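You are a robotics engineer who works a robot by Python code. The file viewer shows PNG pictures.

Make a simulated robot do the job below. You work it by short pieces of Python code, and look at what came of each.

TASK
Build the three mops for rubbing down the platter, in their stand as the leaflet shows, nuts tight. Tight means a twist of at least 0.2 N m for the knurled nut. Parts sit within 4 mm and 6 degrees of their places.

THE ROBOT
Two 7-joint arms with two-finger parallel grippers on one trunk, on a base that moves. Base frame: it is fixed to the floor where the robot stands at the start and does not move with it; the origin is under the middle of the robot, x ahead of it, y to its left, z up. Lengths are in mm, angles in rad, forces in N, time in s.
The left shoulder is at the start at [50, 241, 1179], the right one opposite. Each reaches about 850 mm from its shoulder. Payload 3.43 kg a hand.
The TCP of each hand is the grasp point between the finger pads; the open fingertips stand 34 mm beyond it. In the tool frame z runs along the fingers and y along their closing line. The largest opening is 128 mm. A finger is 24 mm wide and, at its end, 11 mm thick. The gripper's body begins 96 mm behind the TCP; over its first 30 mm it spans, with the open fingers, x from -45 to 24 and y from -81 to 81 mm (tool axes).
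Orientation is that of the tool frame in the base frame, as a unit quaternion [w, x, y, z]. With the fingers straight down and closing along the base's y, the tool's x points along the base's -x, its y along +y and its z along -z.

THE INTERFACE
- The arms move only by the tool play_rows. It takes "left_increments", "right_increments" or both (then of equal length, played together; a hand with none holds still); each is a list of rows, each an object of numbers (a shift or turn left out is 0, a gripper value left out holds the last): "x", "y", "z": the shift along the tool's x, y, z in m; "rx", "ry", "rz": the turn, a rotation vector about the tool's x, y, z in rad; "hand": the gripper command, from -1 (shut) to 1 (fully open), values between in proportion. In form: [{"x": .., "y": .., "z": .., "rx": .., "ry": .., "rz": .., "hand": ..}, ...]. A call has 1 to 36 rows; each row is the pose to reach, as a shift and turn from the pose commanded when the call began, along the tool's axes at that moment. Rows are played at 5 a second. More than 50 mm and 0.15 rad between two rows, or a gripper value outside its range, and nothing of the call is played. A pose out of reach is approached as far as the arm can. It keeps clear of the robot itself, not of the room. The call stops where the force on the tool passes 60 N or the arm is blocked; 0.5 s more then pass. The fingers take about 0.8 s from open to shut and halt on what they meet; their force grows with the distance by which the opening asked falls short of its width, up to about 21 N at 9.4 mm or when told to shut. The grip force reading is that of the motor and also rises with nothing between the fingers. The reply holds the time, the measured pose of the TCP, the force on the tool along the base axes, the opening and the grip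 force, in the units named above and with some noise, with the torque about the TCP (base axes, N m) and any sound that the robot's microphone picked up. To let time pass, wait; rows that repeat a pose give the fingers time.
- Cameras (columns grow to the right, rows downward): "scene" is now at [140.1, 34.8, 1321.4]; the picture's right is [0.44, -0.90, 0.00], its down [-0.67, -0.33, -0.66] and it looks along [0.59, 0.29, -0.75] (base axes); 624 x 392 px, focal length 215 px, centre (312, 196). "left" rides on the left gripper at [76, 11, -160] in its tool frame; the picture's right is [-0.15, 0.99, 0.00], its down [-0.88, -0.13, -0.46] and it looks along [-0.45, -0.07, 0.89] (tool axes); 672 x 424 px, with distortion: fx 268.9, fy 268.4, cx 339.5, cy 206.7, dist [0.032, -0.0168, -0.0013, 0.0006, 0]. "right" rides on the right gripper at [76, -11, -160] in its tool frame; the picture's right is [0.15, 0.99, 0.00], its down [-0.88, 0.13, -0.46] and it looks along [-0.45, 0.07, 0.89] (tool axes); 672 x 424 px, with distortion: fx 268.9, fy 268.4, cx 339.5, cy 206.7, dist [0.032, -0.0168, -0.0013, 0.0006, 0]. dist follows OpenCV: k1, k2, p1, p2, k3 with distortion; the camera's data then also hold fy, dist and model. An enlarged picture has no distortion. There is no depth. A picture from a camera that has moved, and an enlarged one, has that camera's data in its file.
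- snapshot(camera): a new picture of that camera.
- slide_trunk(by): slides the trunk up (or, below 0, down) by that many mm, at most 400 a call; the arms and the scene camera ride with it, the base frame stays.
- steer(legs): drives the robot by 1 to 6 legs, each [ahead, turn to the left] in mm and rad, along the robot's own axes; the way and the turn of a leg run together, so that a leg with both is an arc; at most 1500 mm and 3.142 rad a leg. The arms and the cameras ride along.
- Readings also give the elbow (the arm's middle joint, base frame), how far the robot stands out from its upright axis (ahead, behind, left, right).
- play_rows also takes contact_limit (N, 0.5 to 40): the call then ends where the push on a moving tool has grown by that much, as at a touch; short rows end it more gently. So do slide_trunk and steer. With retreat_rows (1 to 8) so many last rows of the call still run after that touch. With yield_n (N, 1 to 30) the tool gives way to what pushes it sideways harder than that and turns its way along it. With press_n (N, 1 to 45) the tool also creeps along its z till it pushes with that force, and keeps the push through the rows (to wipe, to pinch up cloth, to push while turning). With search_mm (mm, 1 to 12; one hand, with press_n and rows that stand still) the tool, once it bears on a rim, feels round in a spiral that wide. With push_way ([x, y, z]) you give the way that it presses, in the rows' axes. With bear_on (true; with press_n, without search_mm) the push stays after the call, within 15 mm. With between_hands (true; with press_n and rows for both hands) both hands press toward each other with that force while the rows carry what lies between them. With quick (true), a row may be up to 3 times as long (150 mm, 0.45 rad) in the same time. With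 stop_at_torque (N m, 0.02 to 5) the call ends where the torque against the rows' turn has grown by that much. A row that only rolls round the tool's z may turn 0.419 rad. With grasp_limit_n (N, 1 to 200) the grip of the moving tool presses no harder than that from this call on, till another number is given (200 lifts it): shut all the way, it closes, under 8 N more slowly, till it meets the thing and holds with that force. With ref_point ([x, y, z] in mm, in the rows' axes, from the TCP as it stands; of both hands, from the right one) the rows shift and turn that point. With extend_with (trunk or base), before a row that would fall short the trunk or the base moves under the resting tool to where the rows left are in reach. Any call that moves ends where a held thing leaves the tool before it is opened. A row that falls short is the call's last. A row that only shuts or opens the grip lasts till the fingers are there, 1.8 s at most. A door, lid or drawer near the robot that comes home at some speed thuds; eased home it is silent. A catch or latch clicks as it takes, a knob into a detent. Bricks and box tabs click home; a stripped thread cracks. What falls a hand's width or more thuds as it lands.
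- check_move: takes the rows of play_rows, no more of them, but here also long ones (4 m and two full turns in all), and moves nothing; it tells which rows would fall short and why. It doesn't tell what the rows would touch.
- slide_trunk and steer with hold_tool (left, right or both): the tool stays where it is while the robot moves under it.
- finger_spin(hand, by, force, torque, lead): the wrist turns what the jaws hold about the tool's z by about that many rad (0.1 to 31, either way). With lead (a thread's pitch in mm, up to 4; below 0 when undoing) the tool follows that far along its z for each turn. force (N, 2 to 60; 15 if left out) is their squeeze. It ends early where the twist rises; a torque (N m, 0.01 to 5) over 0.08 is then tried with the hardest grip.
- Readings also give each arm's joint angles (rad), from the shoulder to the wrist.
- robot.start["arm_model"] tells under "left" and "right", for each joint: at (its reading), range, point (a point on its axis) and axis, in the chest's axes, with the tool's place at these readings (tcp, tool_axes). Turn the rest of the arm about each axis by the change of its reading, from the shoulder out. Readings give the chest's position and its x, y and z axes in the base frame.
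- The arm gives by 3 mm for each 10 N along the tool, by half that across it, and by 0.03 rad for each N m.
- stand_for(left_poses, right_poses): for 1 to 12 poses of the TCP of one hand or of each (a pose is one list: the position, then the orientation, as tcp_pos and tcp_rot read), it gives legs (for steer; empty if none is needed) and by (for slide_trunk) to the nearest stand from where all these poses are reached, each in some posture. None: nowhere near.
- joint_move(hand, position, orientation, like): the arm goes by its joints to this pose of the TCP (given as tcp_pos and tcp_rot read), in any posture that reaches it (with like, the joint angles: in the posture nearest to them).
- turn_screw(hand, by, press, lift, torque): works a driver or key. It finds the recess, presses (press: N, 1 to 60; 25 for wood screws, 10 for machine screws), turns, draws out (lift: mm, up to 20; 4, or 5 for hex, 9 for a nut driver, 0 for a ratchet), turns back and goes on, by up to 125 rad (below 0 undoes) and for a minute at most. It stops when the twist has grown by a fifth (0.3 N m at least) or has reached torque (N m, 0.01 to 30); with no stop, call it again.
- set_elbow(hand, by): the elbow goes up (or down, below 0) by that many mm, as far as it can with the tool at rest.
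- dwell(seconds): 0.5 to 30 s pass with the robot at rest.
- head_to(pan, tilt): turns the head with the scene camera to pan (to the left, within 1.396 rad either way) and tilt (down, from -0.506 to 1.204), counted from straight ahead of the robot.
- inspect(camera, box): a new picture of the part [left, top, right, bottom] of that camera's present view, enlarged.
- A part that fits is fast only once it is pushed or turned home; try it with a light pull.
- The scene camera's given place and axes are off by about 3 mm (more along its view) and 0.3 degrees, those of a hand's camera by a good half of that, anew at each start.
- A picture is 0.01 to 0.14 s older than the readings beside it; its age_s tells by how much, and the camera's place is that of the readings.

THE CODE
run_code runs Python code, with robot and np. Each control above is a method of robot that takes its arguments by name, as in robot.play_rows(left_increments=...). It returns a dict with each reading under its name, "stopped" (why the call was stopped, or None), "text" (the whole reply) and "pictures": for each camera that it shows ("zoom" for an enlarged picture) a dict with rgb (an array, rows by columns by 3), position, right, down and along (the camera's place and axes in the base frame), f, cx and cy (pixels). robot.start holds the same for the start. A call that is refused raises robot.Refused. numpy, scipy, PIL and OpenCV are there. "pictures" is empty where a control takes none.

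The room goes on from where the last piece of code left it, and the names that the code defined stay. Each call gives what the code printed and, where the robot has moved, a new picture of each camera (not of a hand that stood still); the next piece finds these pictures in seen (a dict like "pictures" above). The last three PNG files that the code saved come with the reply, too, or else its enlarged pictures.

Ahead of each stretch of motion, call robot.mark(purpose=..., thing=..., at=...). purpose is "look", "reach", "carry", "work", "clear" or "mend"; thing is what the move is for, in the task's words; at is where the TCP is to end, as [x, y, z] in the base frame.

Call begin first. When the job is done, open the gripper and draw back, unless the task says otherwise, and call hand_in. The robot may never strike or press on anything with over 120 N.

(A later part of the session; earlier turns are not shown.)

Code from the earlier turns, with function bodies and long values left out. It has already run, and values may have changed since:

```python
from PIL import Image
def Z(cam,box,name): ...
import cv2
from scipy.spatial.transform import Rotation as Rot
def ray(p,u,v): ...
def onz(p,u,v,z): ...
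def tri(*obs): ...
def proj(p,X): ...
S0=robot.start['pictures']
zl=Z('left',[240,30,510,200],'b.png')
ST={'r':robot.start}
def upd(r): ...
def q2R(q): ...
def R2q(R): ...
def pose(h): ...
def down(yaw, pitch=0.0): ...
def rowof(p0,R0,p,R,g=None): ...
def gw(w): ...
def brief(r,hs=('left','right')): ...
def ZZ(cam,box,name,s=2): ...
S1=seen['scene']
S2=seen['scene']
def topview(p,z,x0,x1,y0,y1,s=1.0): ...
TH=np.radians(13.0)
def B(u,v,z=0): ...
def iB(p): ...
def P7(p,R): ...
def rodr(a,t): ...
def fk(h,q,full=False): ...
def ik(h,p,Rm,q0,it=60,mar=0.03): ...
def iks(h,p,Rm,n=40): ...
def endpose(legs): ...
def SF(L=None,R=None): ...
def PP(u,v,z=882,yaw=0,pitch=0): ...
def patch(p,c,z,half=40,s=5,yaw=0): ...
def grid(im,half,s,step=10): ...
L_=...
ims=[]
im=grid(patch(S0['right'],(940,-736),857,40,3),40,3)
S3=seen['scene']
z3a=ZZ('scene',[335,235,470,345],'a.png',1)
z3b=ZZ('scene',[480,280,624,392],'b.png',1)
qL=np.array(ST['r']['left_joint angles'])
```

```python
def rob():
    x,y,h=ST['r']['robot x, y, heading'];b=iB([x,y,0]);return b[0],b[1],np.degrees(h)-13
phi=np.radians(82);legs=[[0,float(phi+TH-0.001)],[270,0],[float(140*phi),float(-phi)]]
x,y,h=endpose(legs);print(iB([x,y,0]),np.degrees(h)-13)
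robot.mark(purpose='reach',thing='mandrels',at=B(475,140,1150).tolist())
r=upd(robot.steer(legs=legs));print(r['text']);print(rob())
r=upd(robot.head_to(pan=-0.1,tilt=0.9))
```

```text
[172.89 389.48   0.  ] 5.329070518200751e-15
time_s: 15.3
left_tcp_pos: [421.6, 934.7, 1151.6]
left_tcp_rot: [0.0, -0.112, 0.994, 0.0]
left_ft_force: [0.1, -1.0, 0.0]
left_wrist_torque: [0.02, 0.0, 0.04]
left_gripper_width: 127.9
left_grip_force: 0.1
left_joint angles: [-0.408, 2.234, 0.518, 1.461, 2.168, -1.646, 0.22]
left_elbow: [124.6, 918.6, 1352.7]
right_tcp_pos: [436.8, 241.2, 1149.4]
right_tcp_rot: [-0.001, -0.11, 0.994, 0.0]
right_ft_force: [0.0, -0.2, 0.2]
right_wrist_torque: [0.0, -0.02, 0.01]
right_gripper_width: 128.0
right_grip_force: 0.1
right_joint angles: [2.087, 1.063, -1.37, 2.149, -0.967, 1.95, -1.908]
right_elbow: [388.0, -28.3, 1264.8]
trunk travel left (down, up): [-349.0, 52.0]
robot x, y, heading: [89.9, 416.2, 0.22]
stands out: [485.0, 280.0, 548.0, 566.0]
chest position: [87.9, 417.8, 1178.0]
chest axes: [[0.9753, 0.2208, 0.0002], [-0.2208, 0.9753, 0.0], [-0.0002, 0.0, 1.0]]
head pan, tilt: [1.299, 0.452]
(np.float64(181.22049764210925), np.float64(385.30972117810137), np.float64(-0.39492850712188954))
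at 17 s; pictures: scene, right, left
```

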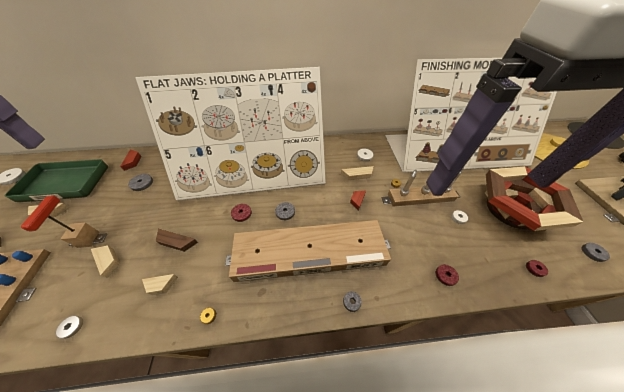

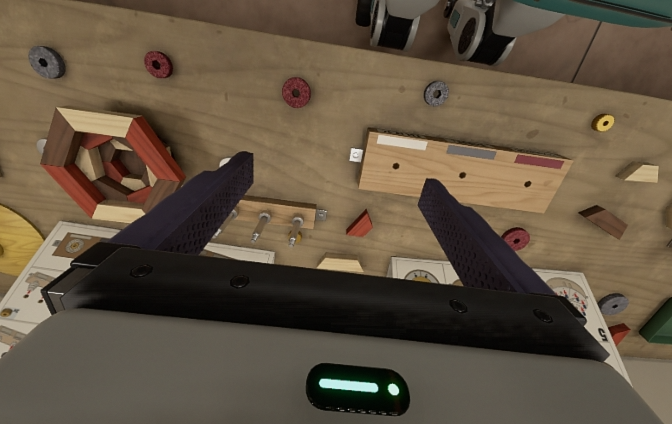

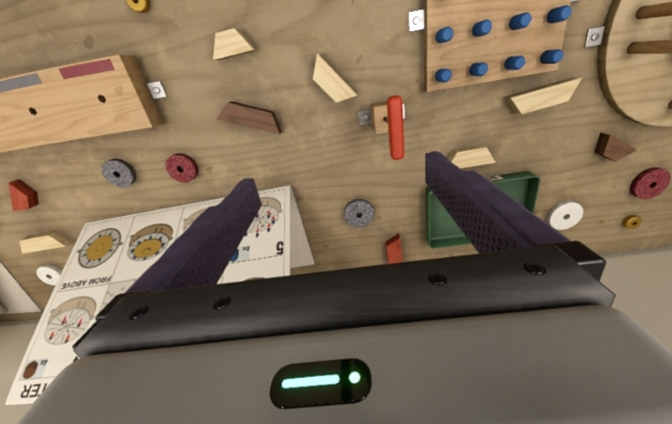

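```python
import pickle,os
LOG=[]
def keep(p,cam,tag=''):
    p=dict(p);p['cam']=cam;p['tag']=tag
    if cam!='scene': p['tp'],p['tR']=pose(cam)
    LOG.append(p);return p
S4=keep(seen['scene'],'scene');R4=keep(seen['right'],'right');L4=keep(seen['left'],'left')
def zoom(cam,X,w=112,name=None,s=1,full=None):
    pf=full if full is not None else robot.snapshot(camera=cam)['pictures'][cam]
    u,v=proj(pf,X)[0];H,W=pf['rgb'].shape[:2];hh=w*H/W
    l=float(np.clip(u-w/2,0,W-w));t=float(np.clip(v-hh/2,0,H-hh))
    r=robot.inspect(camera=cam,box=[int(round(l)),int(round(t)),int(round(l))+int(w),int(round(t))+int(round(hh))])
    p=keep(r['pictures']['zoom'],cam)
    if name:
        im=Image.fromarray(p['rgb']);im.resize((im.width*s,im.height*s),Image.LANCZOS).save(name)
    return p
zr=keep(ZZ('right',[220,185,332,256],'a.png'),'right')
zh=keep(ZZ('right',[380,130,548,236],'b.png'),'right')
zs4=keep(ZZ('scene',[375,155,479,220],'c.png'),'scene')
print({a:b for a,b in zr.items() if a!='rgb'})
```

```text
{'position': array([ 365.1,  213.9, 1308.1]), 'right': array([-0.36,  0.93, -0.  ]), 'down': array([0.83, 0.32, 0.45]), 'along': array([ 0.42,  0.16, -0.89]), 'f': 1595.7, 'cx': 711.1, 'cy': 129.1, 'age_s': 0.025, 'cam': 'right', 'tag': '', 'tp': array([ 437. ,  241.1, 1149.4]), 'tR': Rotation.from_matrix(array([[-0.98, -0.22, -0.  ],
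                            [-0.22,  0.98, -0.  ],
                            [ 0.  ,  0.  , -1.  ]]))}
at 17 s; pictures: a.png, b.png, c.png
```

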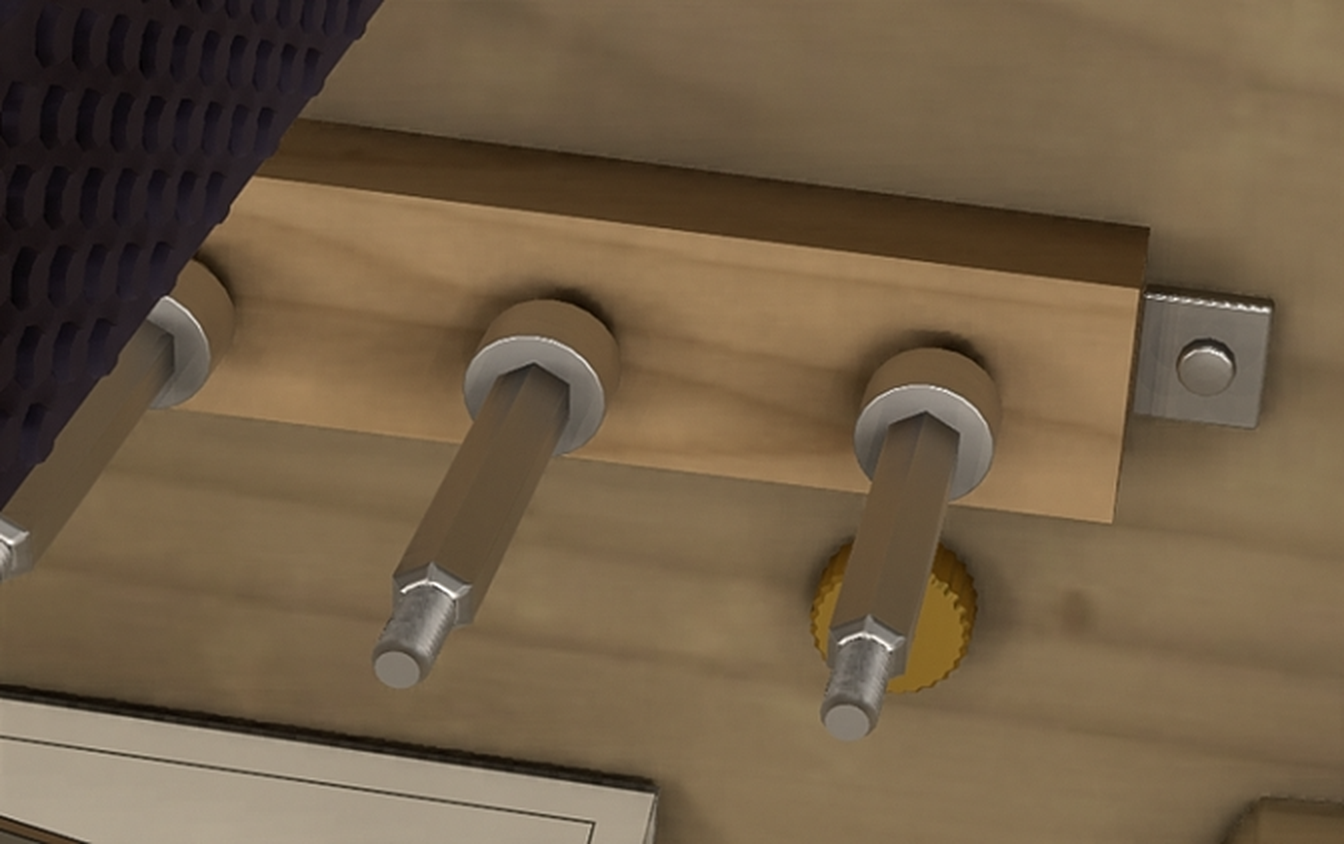

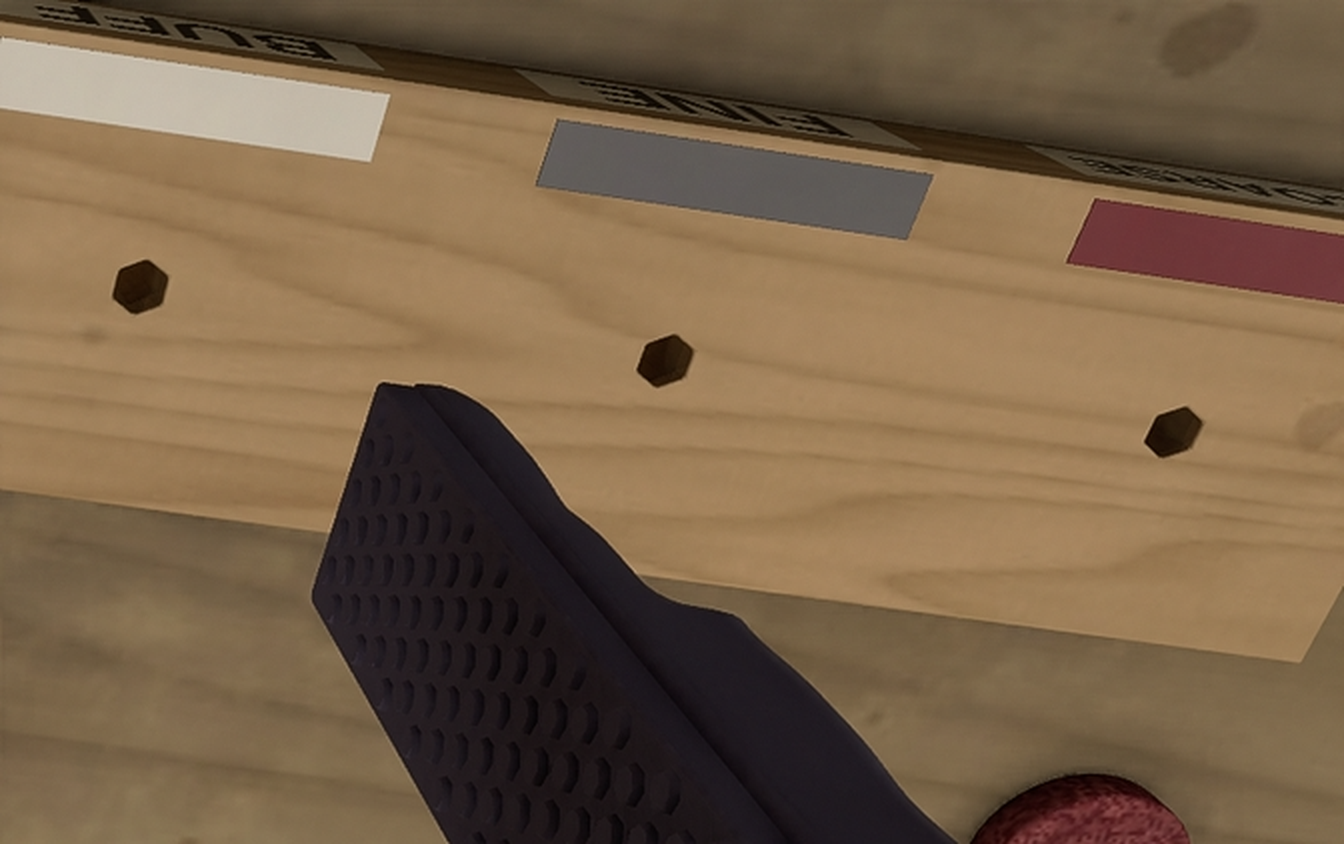

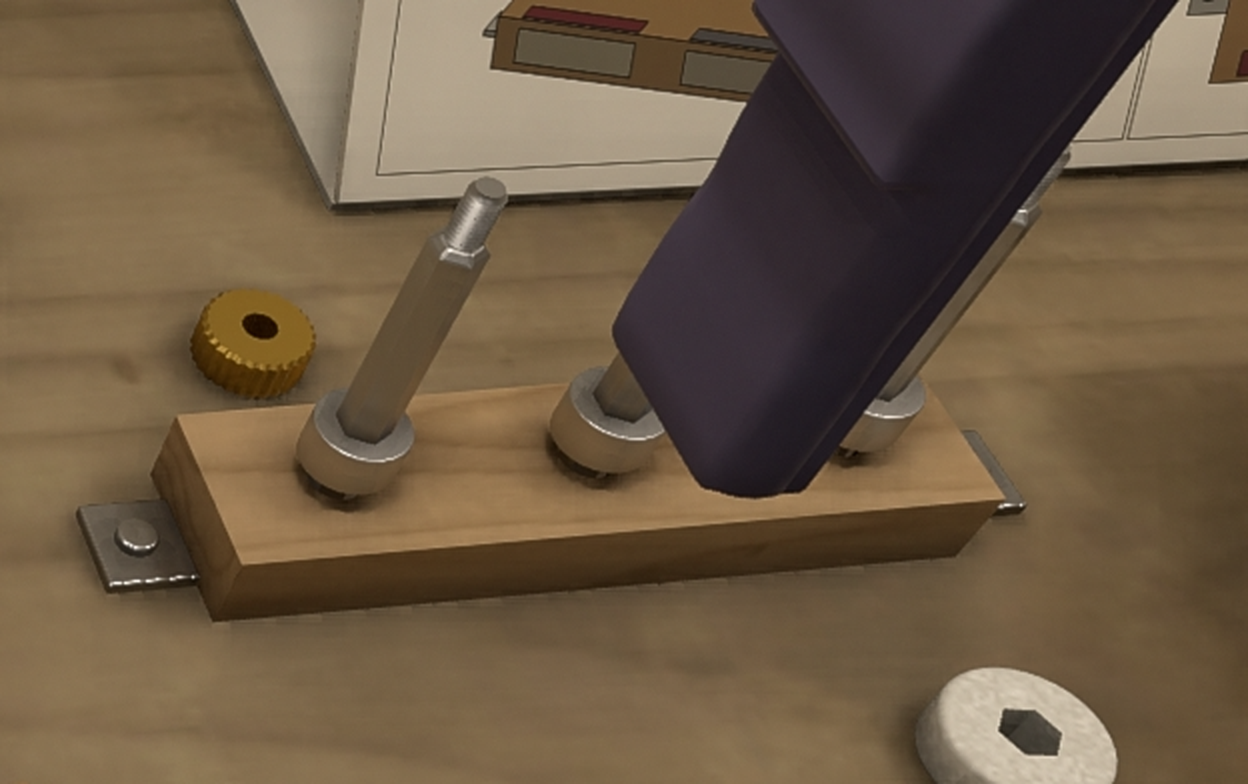

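```python
def h2(u,v):return (u+0.5)/2-0.5,(v+0.5)/2-0.5
def T(n,*obs):
    x,e=tri(*obs);print(n,iB(x),e);return x
T('tip1',(zr,*h2(847,720)),(zs4,*h2(487,188)),(z3b,337,114))
T('tip2',(zr,*h2(397,669)),(z3b,492,209))
T('hexTop1',(zr,*h2(869,650)),(zs4,*h2(463,250)))
T('collarTop1',(zr,*h2(924,445)),(zs4,*h2(363,423)))
T('collarTop2',(zr,*h2(535,396)),(zs4,*h2(622,405)))
T('rack top corner',(zr,*h2(1144,288)),(zs4,*h2(243,567)),(z3b,202,185))
T('rack top corner b',(zr,*h2(1112,522)),(zs4,*h2(179,416)),(z3b,232,153))
T('rack bot corner',(zr,*h2(1150,227)),(zs4,*h2(215,621)),(z3b,190,205))
T('leaf corner',(zr,*h2(657,793)),(zs4,*h2(333,205)))
T('buff',(zh,*h2(140,286)),(zl,142,290),(z3a,392,254))
T('fine',(zh,*h2(665,360)),(zl,308,223),(z3a,265,143))
T('coarse',(zh,*h2(1173,432)),(zl,491,149),(z3a,170,61))
T('buff',(zh,*h2(140,286)),(zl,142,290))
T('fine',(zh,*h2(665,360)),(zl,308,223))
T('coarse',(zh,*h2(1173,432)),(zl,491,149))
for c in('left','right'):
    for p in LOG:
        if p['cam']==c:
            Ri=p['tR'].inv();print(c,Ri.apply(p['position']-p['tp']),np.round(Ri.apply([p['right'],p['down'],p['along']]),4).tolist())
```

```text
tip1 [668.79  90.19 946.82] [6.3, 2.3, 5.2]
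tip2 [658.03  30.44 956.49] [4.9, 4.9]
hexTop1 [675.57  83.72 921.51] [1.6, 1.6]
collarTop1 [677.03  83.64 861.82] [2.4, 2.4]
collarTop2 [677.59  20.61 860.13] [2.3, 2.3]
rack top corner [646.11 120.06 854.83] [5.0, 1.9, 3.4]
rack top corner b [690.24 120.07 854.99] [5.7, 1.9, 4.3]
rack bot corner [646.32 119.7  833.33] [5.4, 2.2, 3.6]
leaf corner [786.57  34.73 818.1 ] [2.3, 2.3]
buff [534.34 243.08 873.69] [2.8, 2.9, 4.7]
fine [534.35 358.76 872.6 ] [2.3, 3.2, 5.2]
coarse [535.01 476.28 869.34] [1.8, 3.3, 5.0]
buff [536.   240.81 870.75] [1.3, 1.3]
fine [535.71 356.57 871.62] [1.0, 1.0]
coarse [535.75 472.94 871.11] [0.5, 0.5]
left [  74.84   11.85 -159.6 ] [[-0.1474, 0.9891, 0.0002], [-0.8804, -0.1311, -0.4558], [-0.4507, -0.0673, 0.8901]]
right [  76.42  -10.79 -158.55] [[0.1473, 0.9891, 0.0008], [-0.88, 0.1315, -0.4563], [-0.4514, 0.0665, 0.8898]]
right [  76.42  -10.79 -158.55] [[0.1473, 0.9891, 0.0008], [-0.88, 0.1315, -0.4563], [-0.4514, 0.0665, 0.8898]]
right [  76.42  -10.79 -158.55] [[0.1473, 0.9891, 0.0008], [-0.88, 0.1315, -0.4563], [-0.4514, 0.0665, 0.8898]]
at 17 s; pictures: none, as the robot has not moved
```

```python
def camtool(p):
    Ri=p['tR'].inv();return Ri.apply(p['position']-p['tp']),Ri.apply([p['right'],p['down'],p['along']])
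FZ={}
for c,P in(('right',R4),('left',L4)):
    ims=[]
    for sg in(-1,1):
        X=P['tp']+P['tR'].apply([0,sg*64,34]);p=zoom(c,X,112,full=P);FZ[c,sg]=p
        im=p['rgb'].copy();im=(255*(im/255.)**0.6).astype(np.uint8)
        for x in(-12,12):
            u,v=proj(p,P['tp']+P['tR'].apply([x,sg*64,34]))[0];cv2.drawMarker(im,(int(round(u)),int(round(v))),(0,255,0),0,9);print(c,sg,x,round(u,1),round(v,1))
        ims.append(im)
    Image.fromarray(np.hstack(ims)).save('a.png' if c=='right' else 'b.png')
```

```text
right -1 -12 331.3 294.5
right -1 12 332.3 115.7
right 1 -12 312.4 287.7
right 1 12 363.8 123.1
left -1 -12 358.7 287.8
left -1 12 307.1 122.8
left 1 -12 338.4 300.3
left 1 12 336.9 121.0
at 17 s; pictures: a.png, b.png
```

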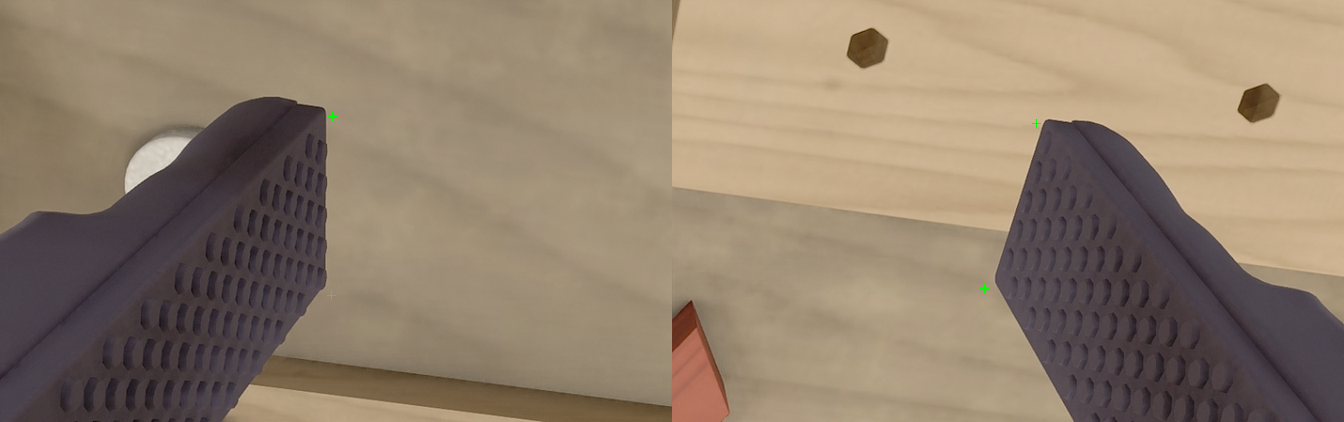

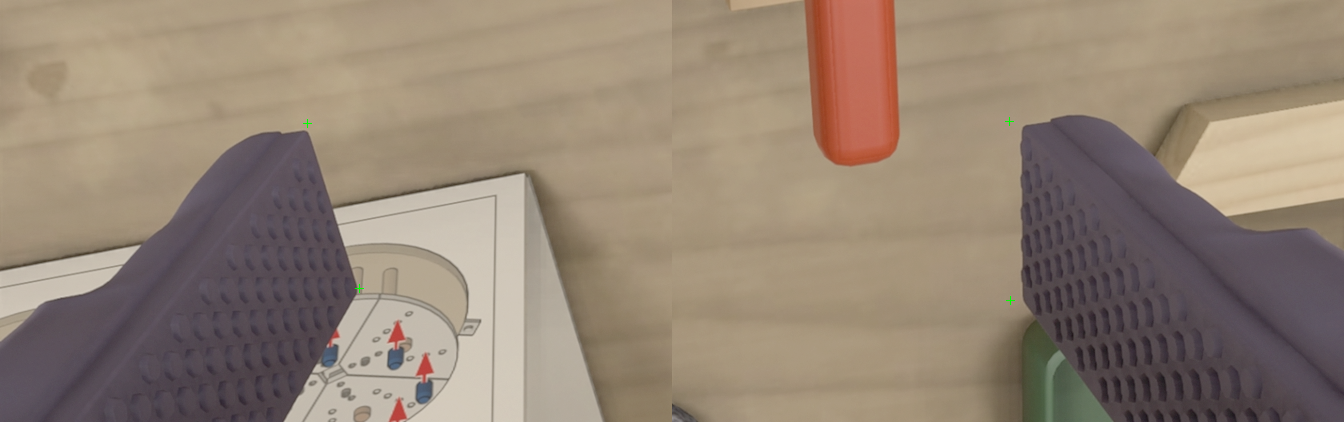

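```python
from scipy.spatial.transform import Slerp
def plan(h,pts,R=None,w=None,vmax=42,acc=14,rad=35,rspan=(0.0,1.0),wspan=(0.0,0.7),endv=None,start=None):
    """pts: waypoints (base frame); corners rounded; returns list of (p,R,w)"""
    p0,R0=start if start is not None else pose(h); R=R0 if R is None else R
    W=[p0]+[np.array(p,float) for p in pts];C=[W[0]]
    for i in range(1,len(W)-1):
        a,b,c=W[i-1:i+2];la,lc=np.linalg.norm(b-a),np.linalg.norm(c-b)
        rr=rad[i-1] if hasattr(rad,'__len__') else rad
        d1=min(rr,la*(0.9 if i==1 else 0.5));d2=min(rr*1.5,lc*(0.9 if i==len(W)-2 else 0.5))
        s,e=b+(a-b)/la*d1,b+(c-b)/lc*d2
        C+=[(1-t)**2*s+2*t*(1-t)*b+t*t*e for t in np.linspace(0,1,9)]
    C.append(W[-1]);C=np.array(C);S=np.r_[0,np.cumsum(np.linalg.norm(np.diff(C,axis=0),axis=1))];Ltot=max(S[-1],1e-6)
    rv=(R0.inv()*R).as_rotvec();ang=np.linalg.norm(rv)
    w0=ST['r'][h+'_gripper_width']
    sm=lambda x:(lambda y:y*y*(3-2*y))(np.clip(x,0,1))
    for n in range(1,80):
        k=np.arange(n);st=np.minimum(np.minimum((k+0.6)*acc,(n-k-0.4)*acc*0.8),vmax)
        if st.sum()<Ltot and n<79: continue
        fr=np.cumsum(st)/st.sum()
        fa=np.array([np.clip((f-rspan[0])/(rspan[1]-rspan[0]),0,1) for f in fr])
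        if np.max(np.diff(np.r_[0,fa]))*ang<=0.14:break
    out=[]
    for f,a in zip(fr,fa):
        p=np.array([np.interp(f*Ltot,S,C[:,j]) for j in range(3)])
        ww=None if w is None or f<wspan[0] else w
        out.append((p,R0*Rot.from_rotvec(rv*a),ww))
    return out
def torows(h,pl):
    p0,R0=pose(h);return [rowof(p0,R0,p,R,None if w is None else gw(w)) for p,R,w in pl]
def play(h,pl,check=True,quiet=False,**kw):
    rows=torows(h,pl);assert len(rows)<=36,len(rows)
    if check:
        t=robot.check_move(**{h+'_increments':rows})['text']
        if 'every row is in reach' not in t: raise RuntimeError(t)
    r=upd(robot.play_rows(**{h+'_increments':rows},**kw))
    if not quiet: brief(r,(h,))
    ex=[l for l in r['text'].split('\n') if not l.startswith(('left','right','time_s','trunk travel','robot x','stands out','chest','head pan'))]
    if ex:print('>>',ex)
    return r
def go(h,pts,R=None,w=None,kw={},**k): return play(h,plan(h,pts,R,w,**k),**kw)
tg=B(677,84,1005)
robot.mark(purpose='reach',thing='first mandrel',at=tg.tolist())
r=go('right',[B(660,88,1060),tg],down(13),w=44)
P=keep(robot.snapshot(camera='right')['pictures']['right'],'right')
za=zoom('right',B(677,84,900),140,'a.png',2,full=P)
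```

```text
t 19.5 stopped None
right [ 641.4  234.7 1005.5] yaw 13.2 z [0.0, 0.0, -1.0] F [-0.7, -0.1, -0.4] T [-0.01, 0.01, 0.05] w 44.2 gf 0.1 q [1.693, 0.911, -1.552, 1.588, -1.492, 1.684, -2.468]
at 20 s; pictures: scene, right, a.png
```

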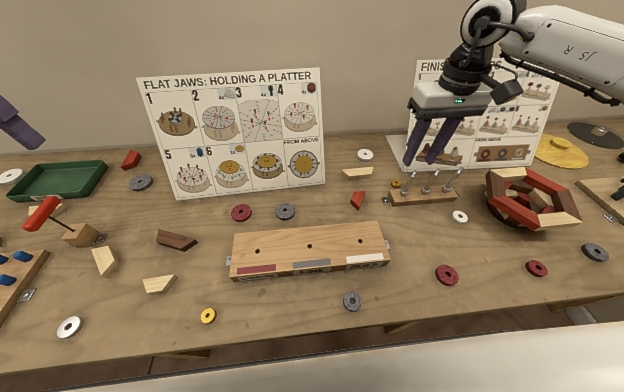

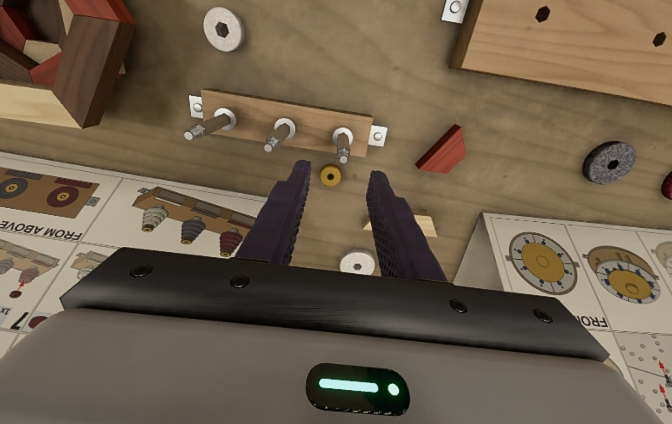

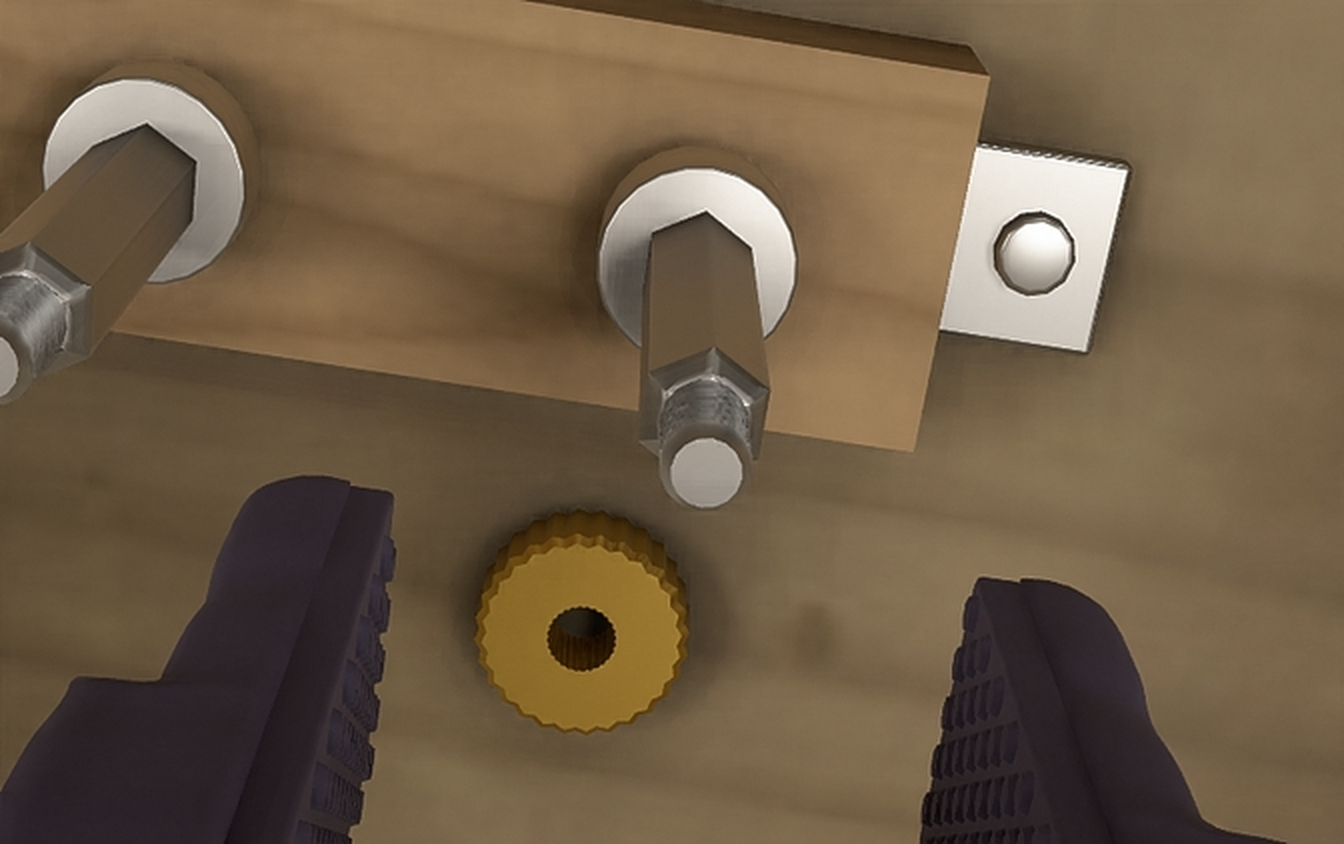

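```python
P5=P
T('tip1',(zr,*h2(847,720)),(za,*h2(706,472)))
T('hexvertex top',(zr,*h2(870,616)),(za,*h2(714,347)))
T('hexvertex bot',(zr,*h2(925,412)),(za,*h2(706,211)))
T('hexvertex bot R',(zr,*h2(960,434)),(za,*h2(752,248)))
T('hexvertex bot L',(zr,*h2(888,428)),(za,*h2(652,235)))
T('collarTop1',(zr,*h2(924,445)),(za,*h2(697,266)))
T('collarTop2',(zr,*h2(535,396)),(za,*h2(143,181)))
T('rack top corner',(zr,*h2(1144,288)),(za,*h2(990,76)))
T('rack top corner b',(zr,*h2(1112,522)),(za,*h2(914,451)))
T('rack bot corner',(zr,*h2(1150,227)),(za,*h2(971,46)))
T('tab corner',(zr,*h2(1257,429)),(za,*h2(1087,353)))
zb=zoom('right',B(535,300,871),200,'b.png',2,full=P)
zc=zoom('right',B(677,-10,900),140,'c.png',2,full=P)
zs5=zoom('scene',B(677,22,890),104,'a.png',2)
```

```text
tip1 [665.99  84.89 949.9 ] [0.6, 0.6]
hexvertex top [659.33  84.97 934.1 ] [0.4, 0.4]
hexvertex bot [658.81  84.86 877.84] [0.5, 0.5]
hexvertex bot R [662.02  90.5  877.79] [0.5, 0.5]
hexvertex bot L [662.14  79.41 878.4 ] [0.5, 0.5]
collarTop1 [664.99  84.95 877.37] [0.4, 0.4]
collarTop2 [665.24  24.13 876.25] [0.1, 0.1]
rack top corner [643.14 115.63 857.51] [0.3, 0.3]
rack top corner b [687.22 115.1  858.09] [0.6, 0.6]
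rack bot corner [642.71 115.25 837.05] [0.6, 0.6]
tab corner [676.58 136.99 840.15] [0.5, 0.5]
at 20 s; pictures: b.png, c.png, a.png
```

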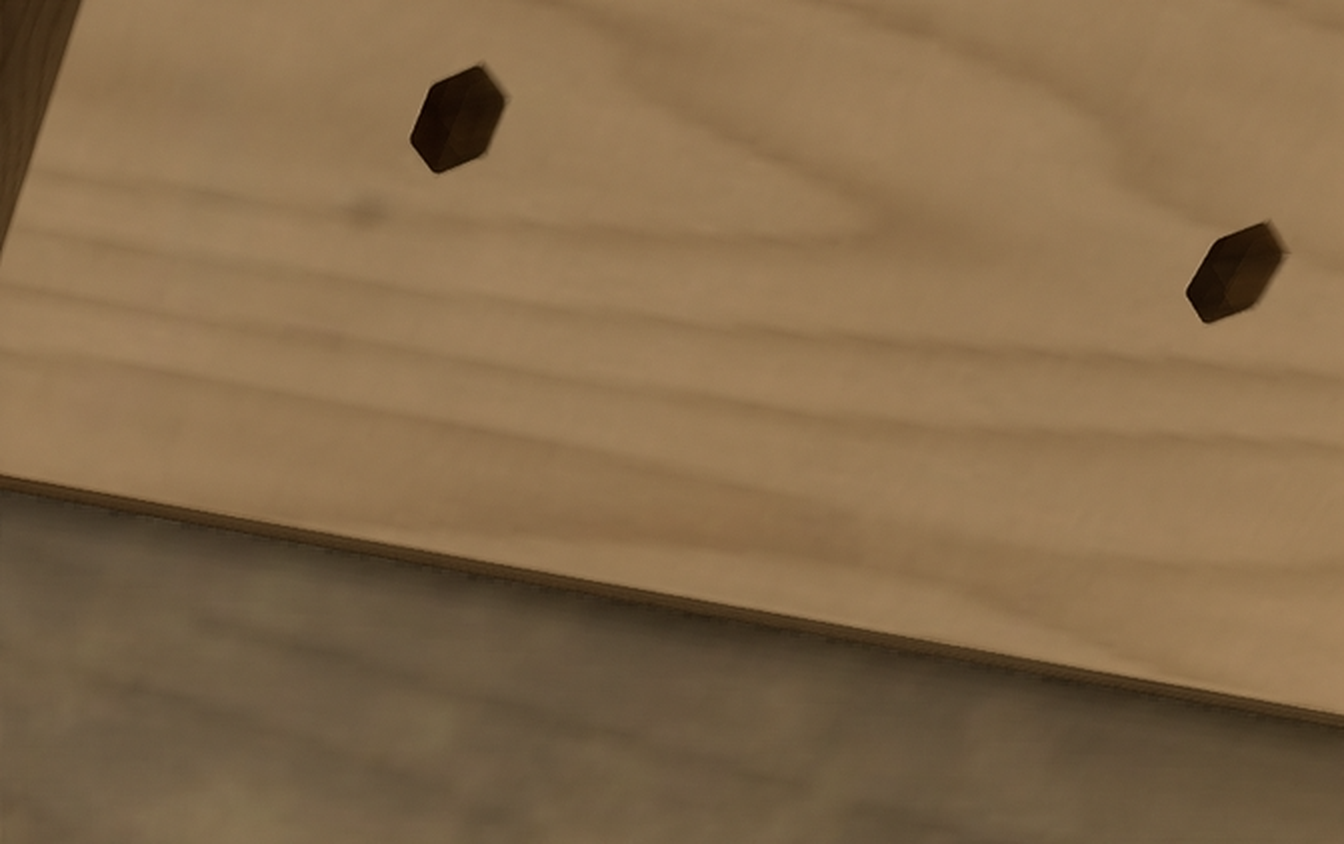

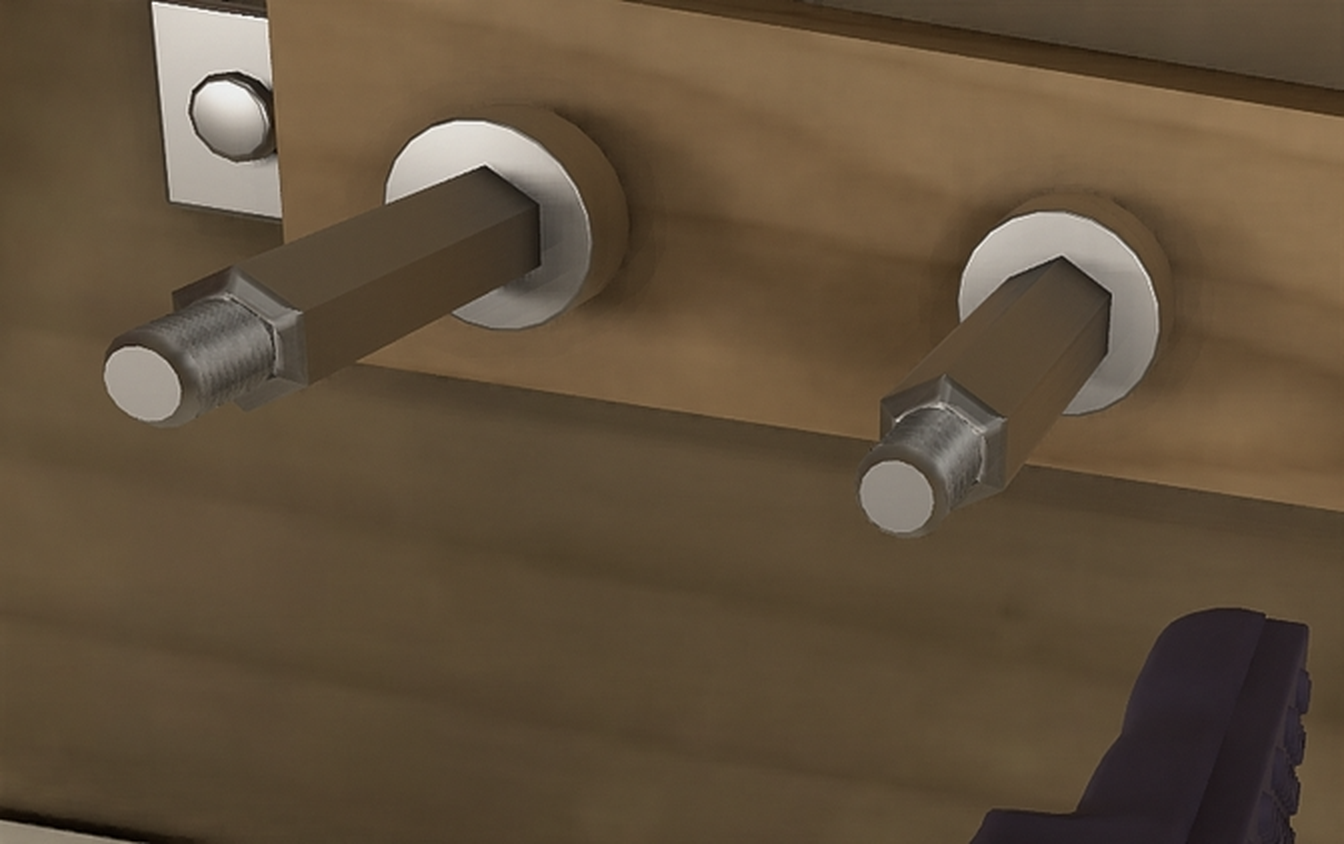

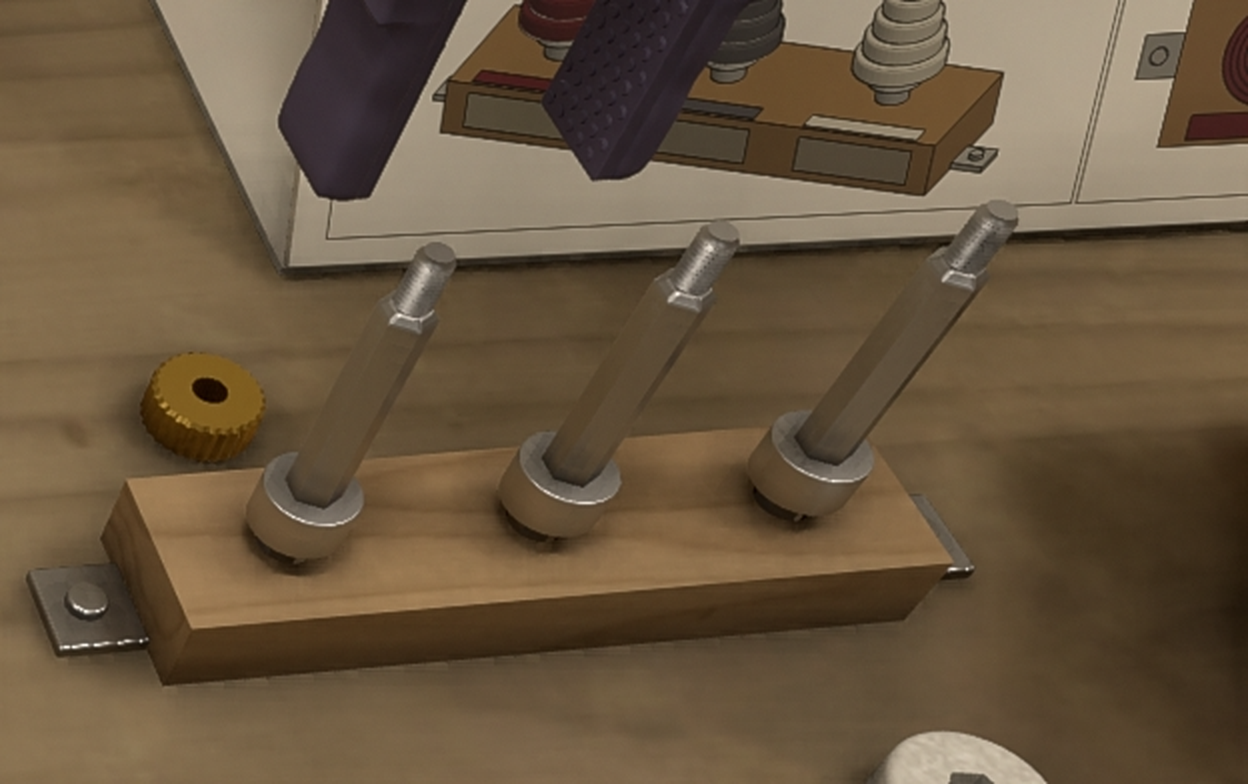

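```python
T('buff',(zh,*h2(140,286)),(zb,*h2(460,118)))
T('fine',(zh,*h2(665,360)),(zb,*h2(1237,272)))
print('m2',iB(onz(zc,*h2(1059,313),877.4)),iB(onz(zc,*h2(896,496),949.9)))
print('m3',iB(onz(zc,*h2(489,224),877.4)),iB(onz(zc,*h2(142,383),949.9)))
tg=B(666.0,84.8,927)
robot.mark(purpose='reach',thing='first mandrel',at=tg.tolist())
r=go('right',[B(666.5,84.8,985),tg],down(13),w=30,vmax=25,rad=15)
zd=zoom('right',B(666,85,900),140,'a.png',2)
```

```text
buff [533.97 240.8  875.2 ] [1.1, 1.1]
fine [534.43 355.83 875.39] [1.2, 1.2]
m2 [664.95  24.48 877.4 ] [666.06  23.93 949.9 ]
m3 [664.67 -36.36 877.4 ] [665.82 -37.61 949.9 ]
t 21.2 stopped None
right [630.1 233.2 925.7] yaw 12.7 z [0.0, -0.002, -1.0] F [0.3, 0.3, 0.2] T [-0.03, 0.02, -0.02] w 30.2 gf 0.1 q [1.599, 0.948, -1.649, 1.662, -1.562, 1.513, -2.428]
at 21 s; pictures: scene, right, a.png
```

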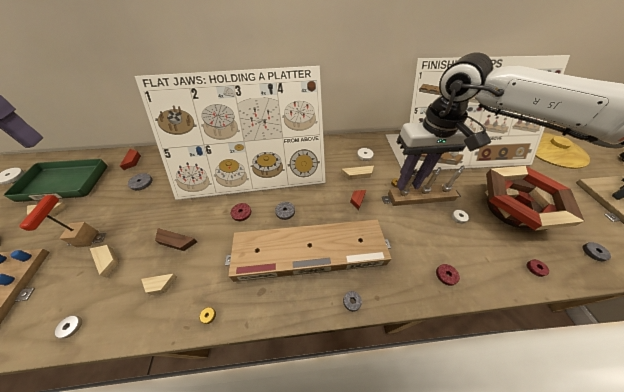

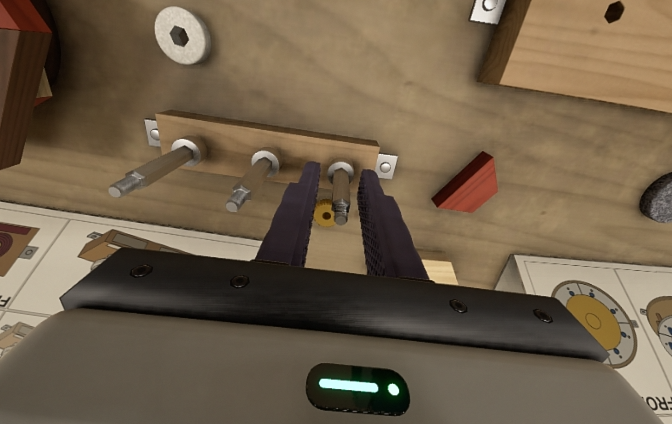

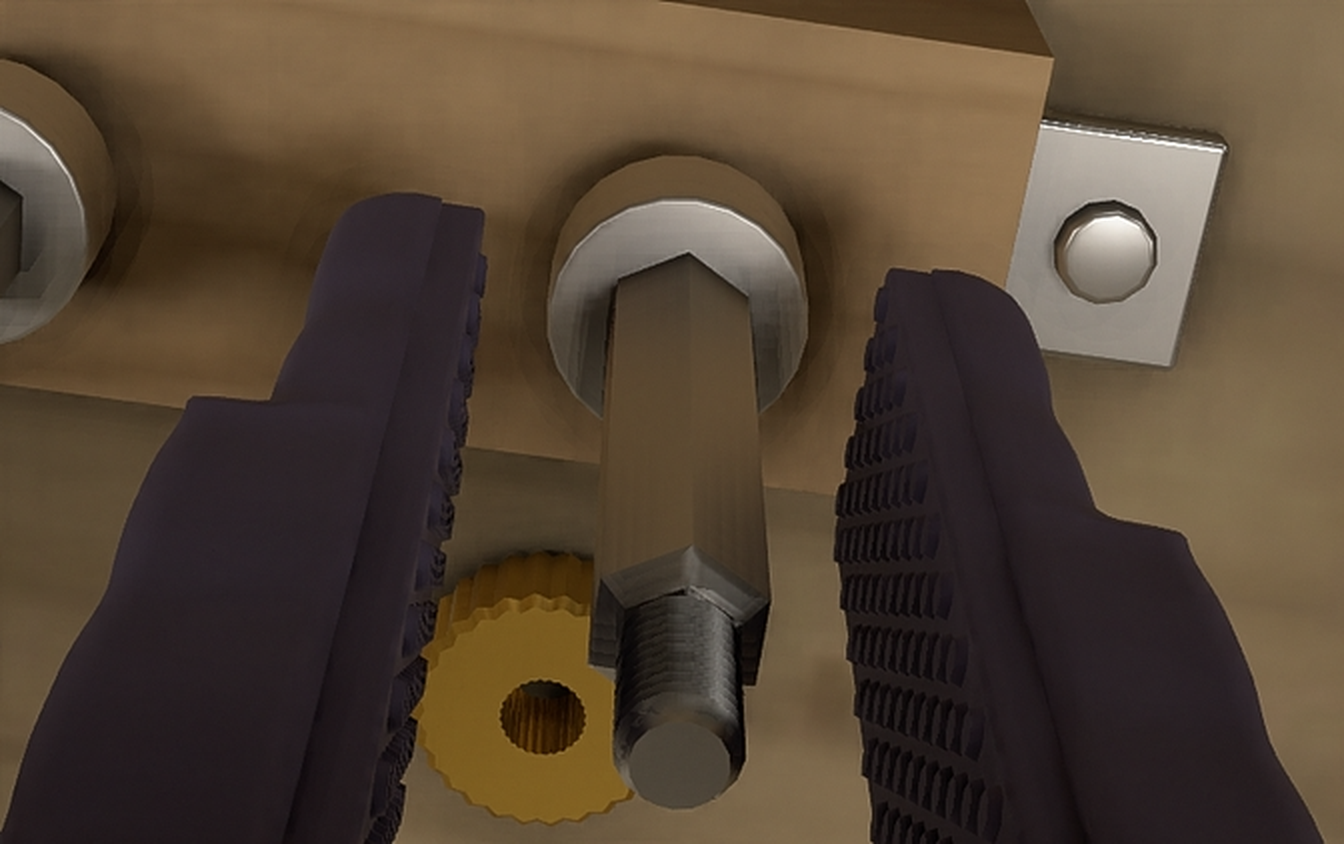

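```python
T('tip1',(zr,*h2(847,720)),(za,*h2(706,472)),(zd,*h2(680,764)))
T('hexvertex top',(zr,*h2(870,616)),(za,*h2(714,347)),(zd,*h2(691,546)))
T('hexvertex bot',(zr,*h2(925,412)),(za,*h2(706,211)),(zd,*h2(689,253)))
T('rack top corner',(zr,*h2(1144,288)),(za,*h2(990,76)),(zd,*h2(1054,58)))
def grip(h,w=0,**kw):
    r=upd(robot.play_rows(**{h+'_increments':[dict(hand=gw(w))]},**kw));brief(r,(h,));return r
r=grip('right')
tg=B(534.5,472,997)
robot.mark(purpose='carry',thing='first mandrel',at=tg.tolist())
p0,_=pose('right')
r=go('right',[p0+[0,0,85],B(534.5,440,1011),tg],down(13),rad=[35,25])
ze=zoom('right',B(534.5,472,915),140,'a.png',2)
zs6=zoom('scene',B(534.5,472,915),104,'b.png',2)
for p in LOG:
    if p['cam']=='right' and 'dist' in p: print(camtool(p)[0],np.round(camtool(p)[1],4).tolist())
```

```text
tip1 [665.69  85.2  951.37] [1.2, 0.2, 1.0]
hexvertex top [659.32  85.2  934.77] [0.8, 0.1, 0.7]
hexvertex bot [658.84  85.19 878.35] [0.9, 0.1, 0.8]
rack top corner [643.15 115.89 858.12] [0.7, 0.1, 0.7]
t 21.9 stopped None
right [628.6 232.4 926.7] yaw 12.7 z [0.0, -0.002, -1.0] F [-1.1, -0.7, 0.5] T [-0.03, -0.02, 0.01] w 10.8 gf 20.6 q [1.599, 0.948, -1.649, 1.663, -1.56, 1.517, -2.428]
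t 25.3 stopped None
right [414.9 579.4 996.3] yaw 13.2 z [-0.002, -0.0, -1.0] F [-0.3, 0.6, -1.6] T [0.03, -0.03, -0.01] w 10.8 gf 20.6 q [1.726, -0.021, -1.553, 1.621, -1.415, 1.576, -1.506]
[  76.42  -10.79 -158.55] [[0.1473, 0.9891, 0.0008], [-0.88, 0.1315, -0.4563], [-0.4514, 0.0665, 0.8898]]
[  76.09  -11.72 -159.  ] [[0.145, 0.9893, -0.0003], [-0.8813, 0.129, -0.4546], [-0.4497, 0.0663, 0.8907]]
at 25 s; pictures: scene, right, a.png, b.png
```

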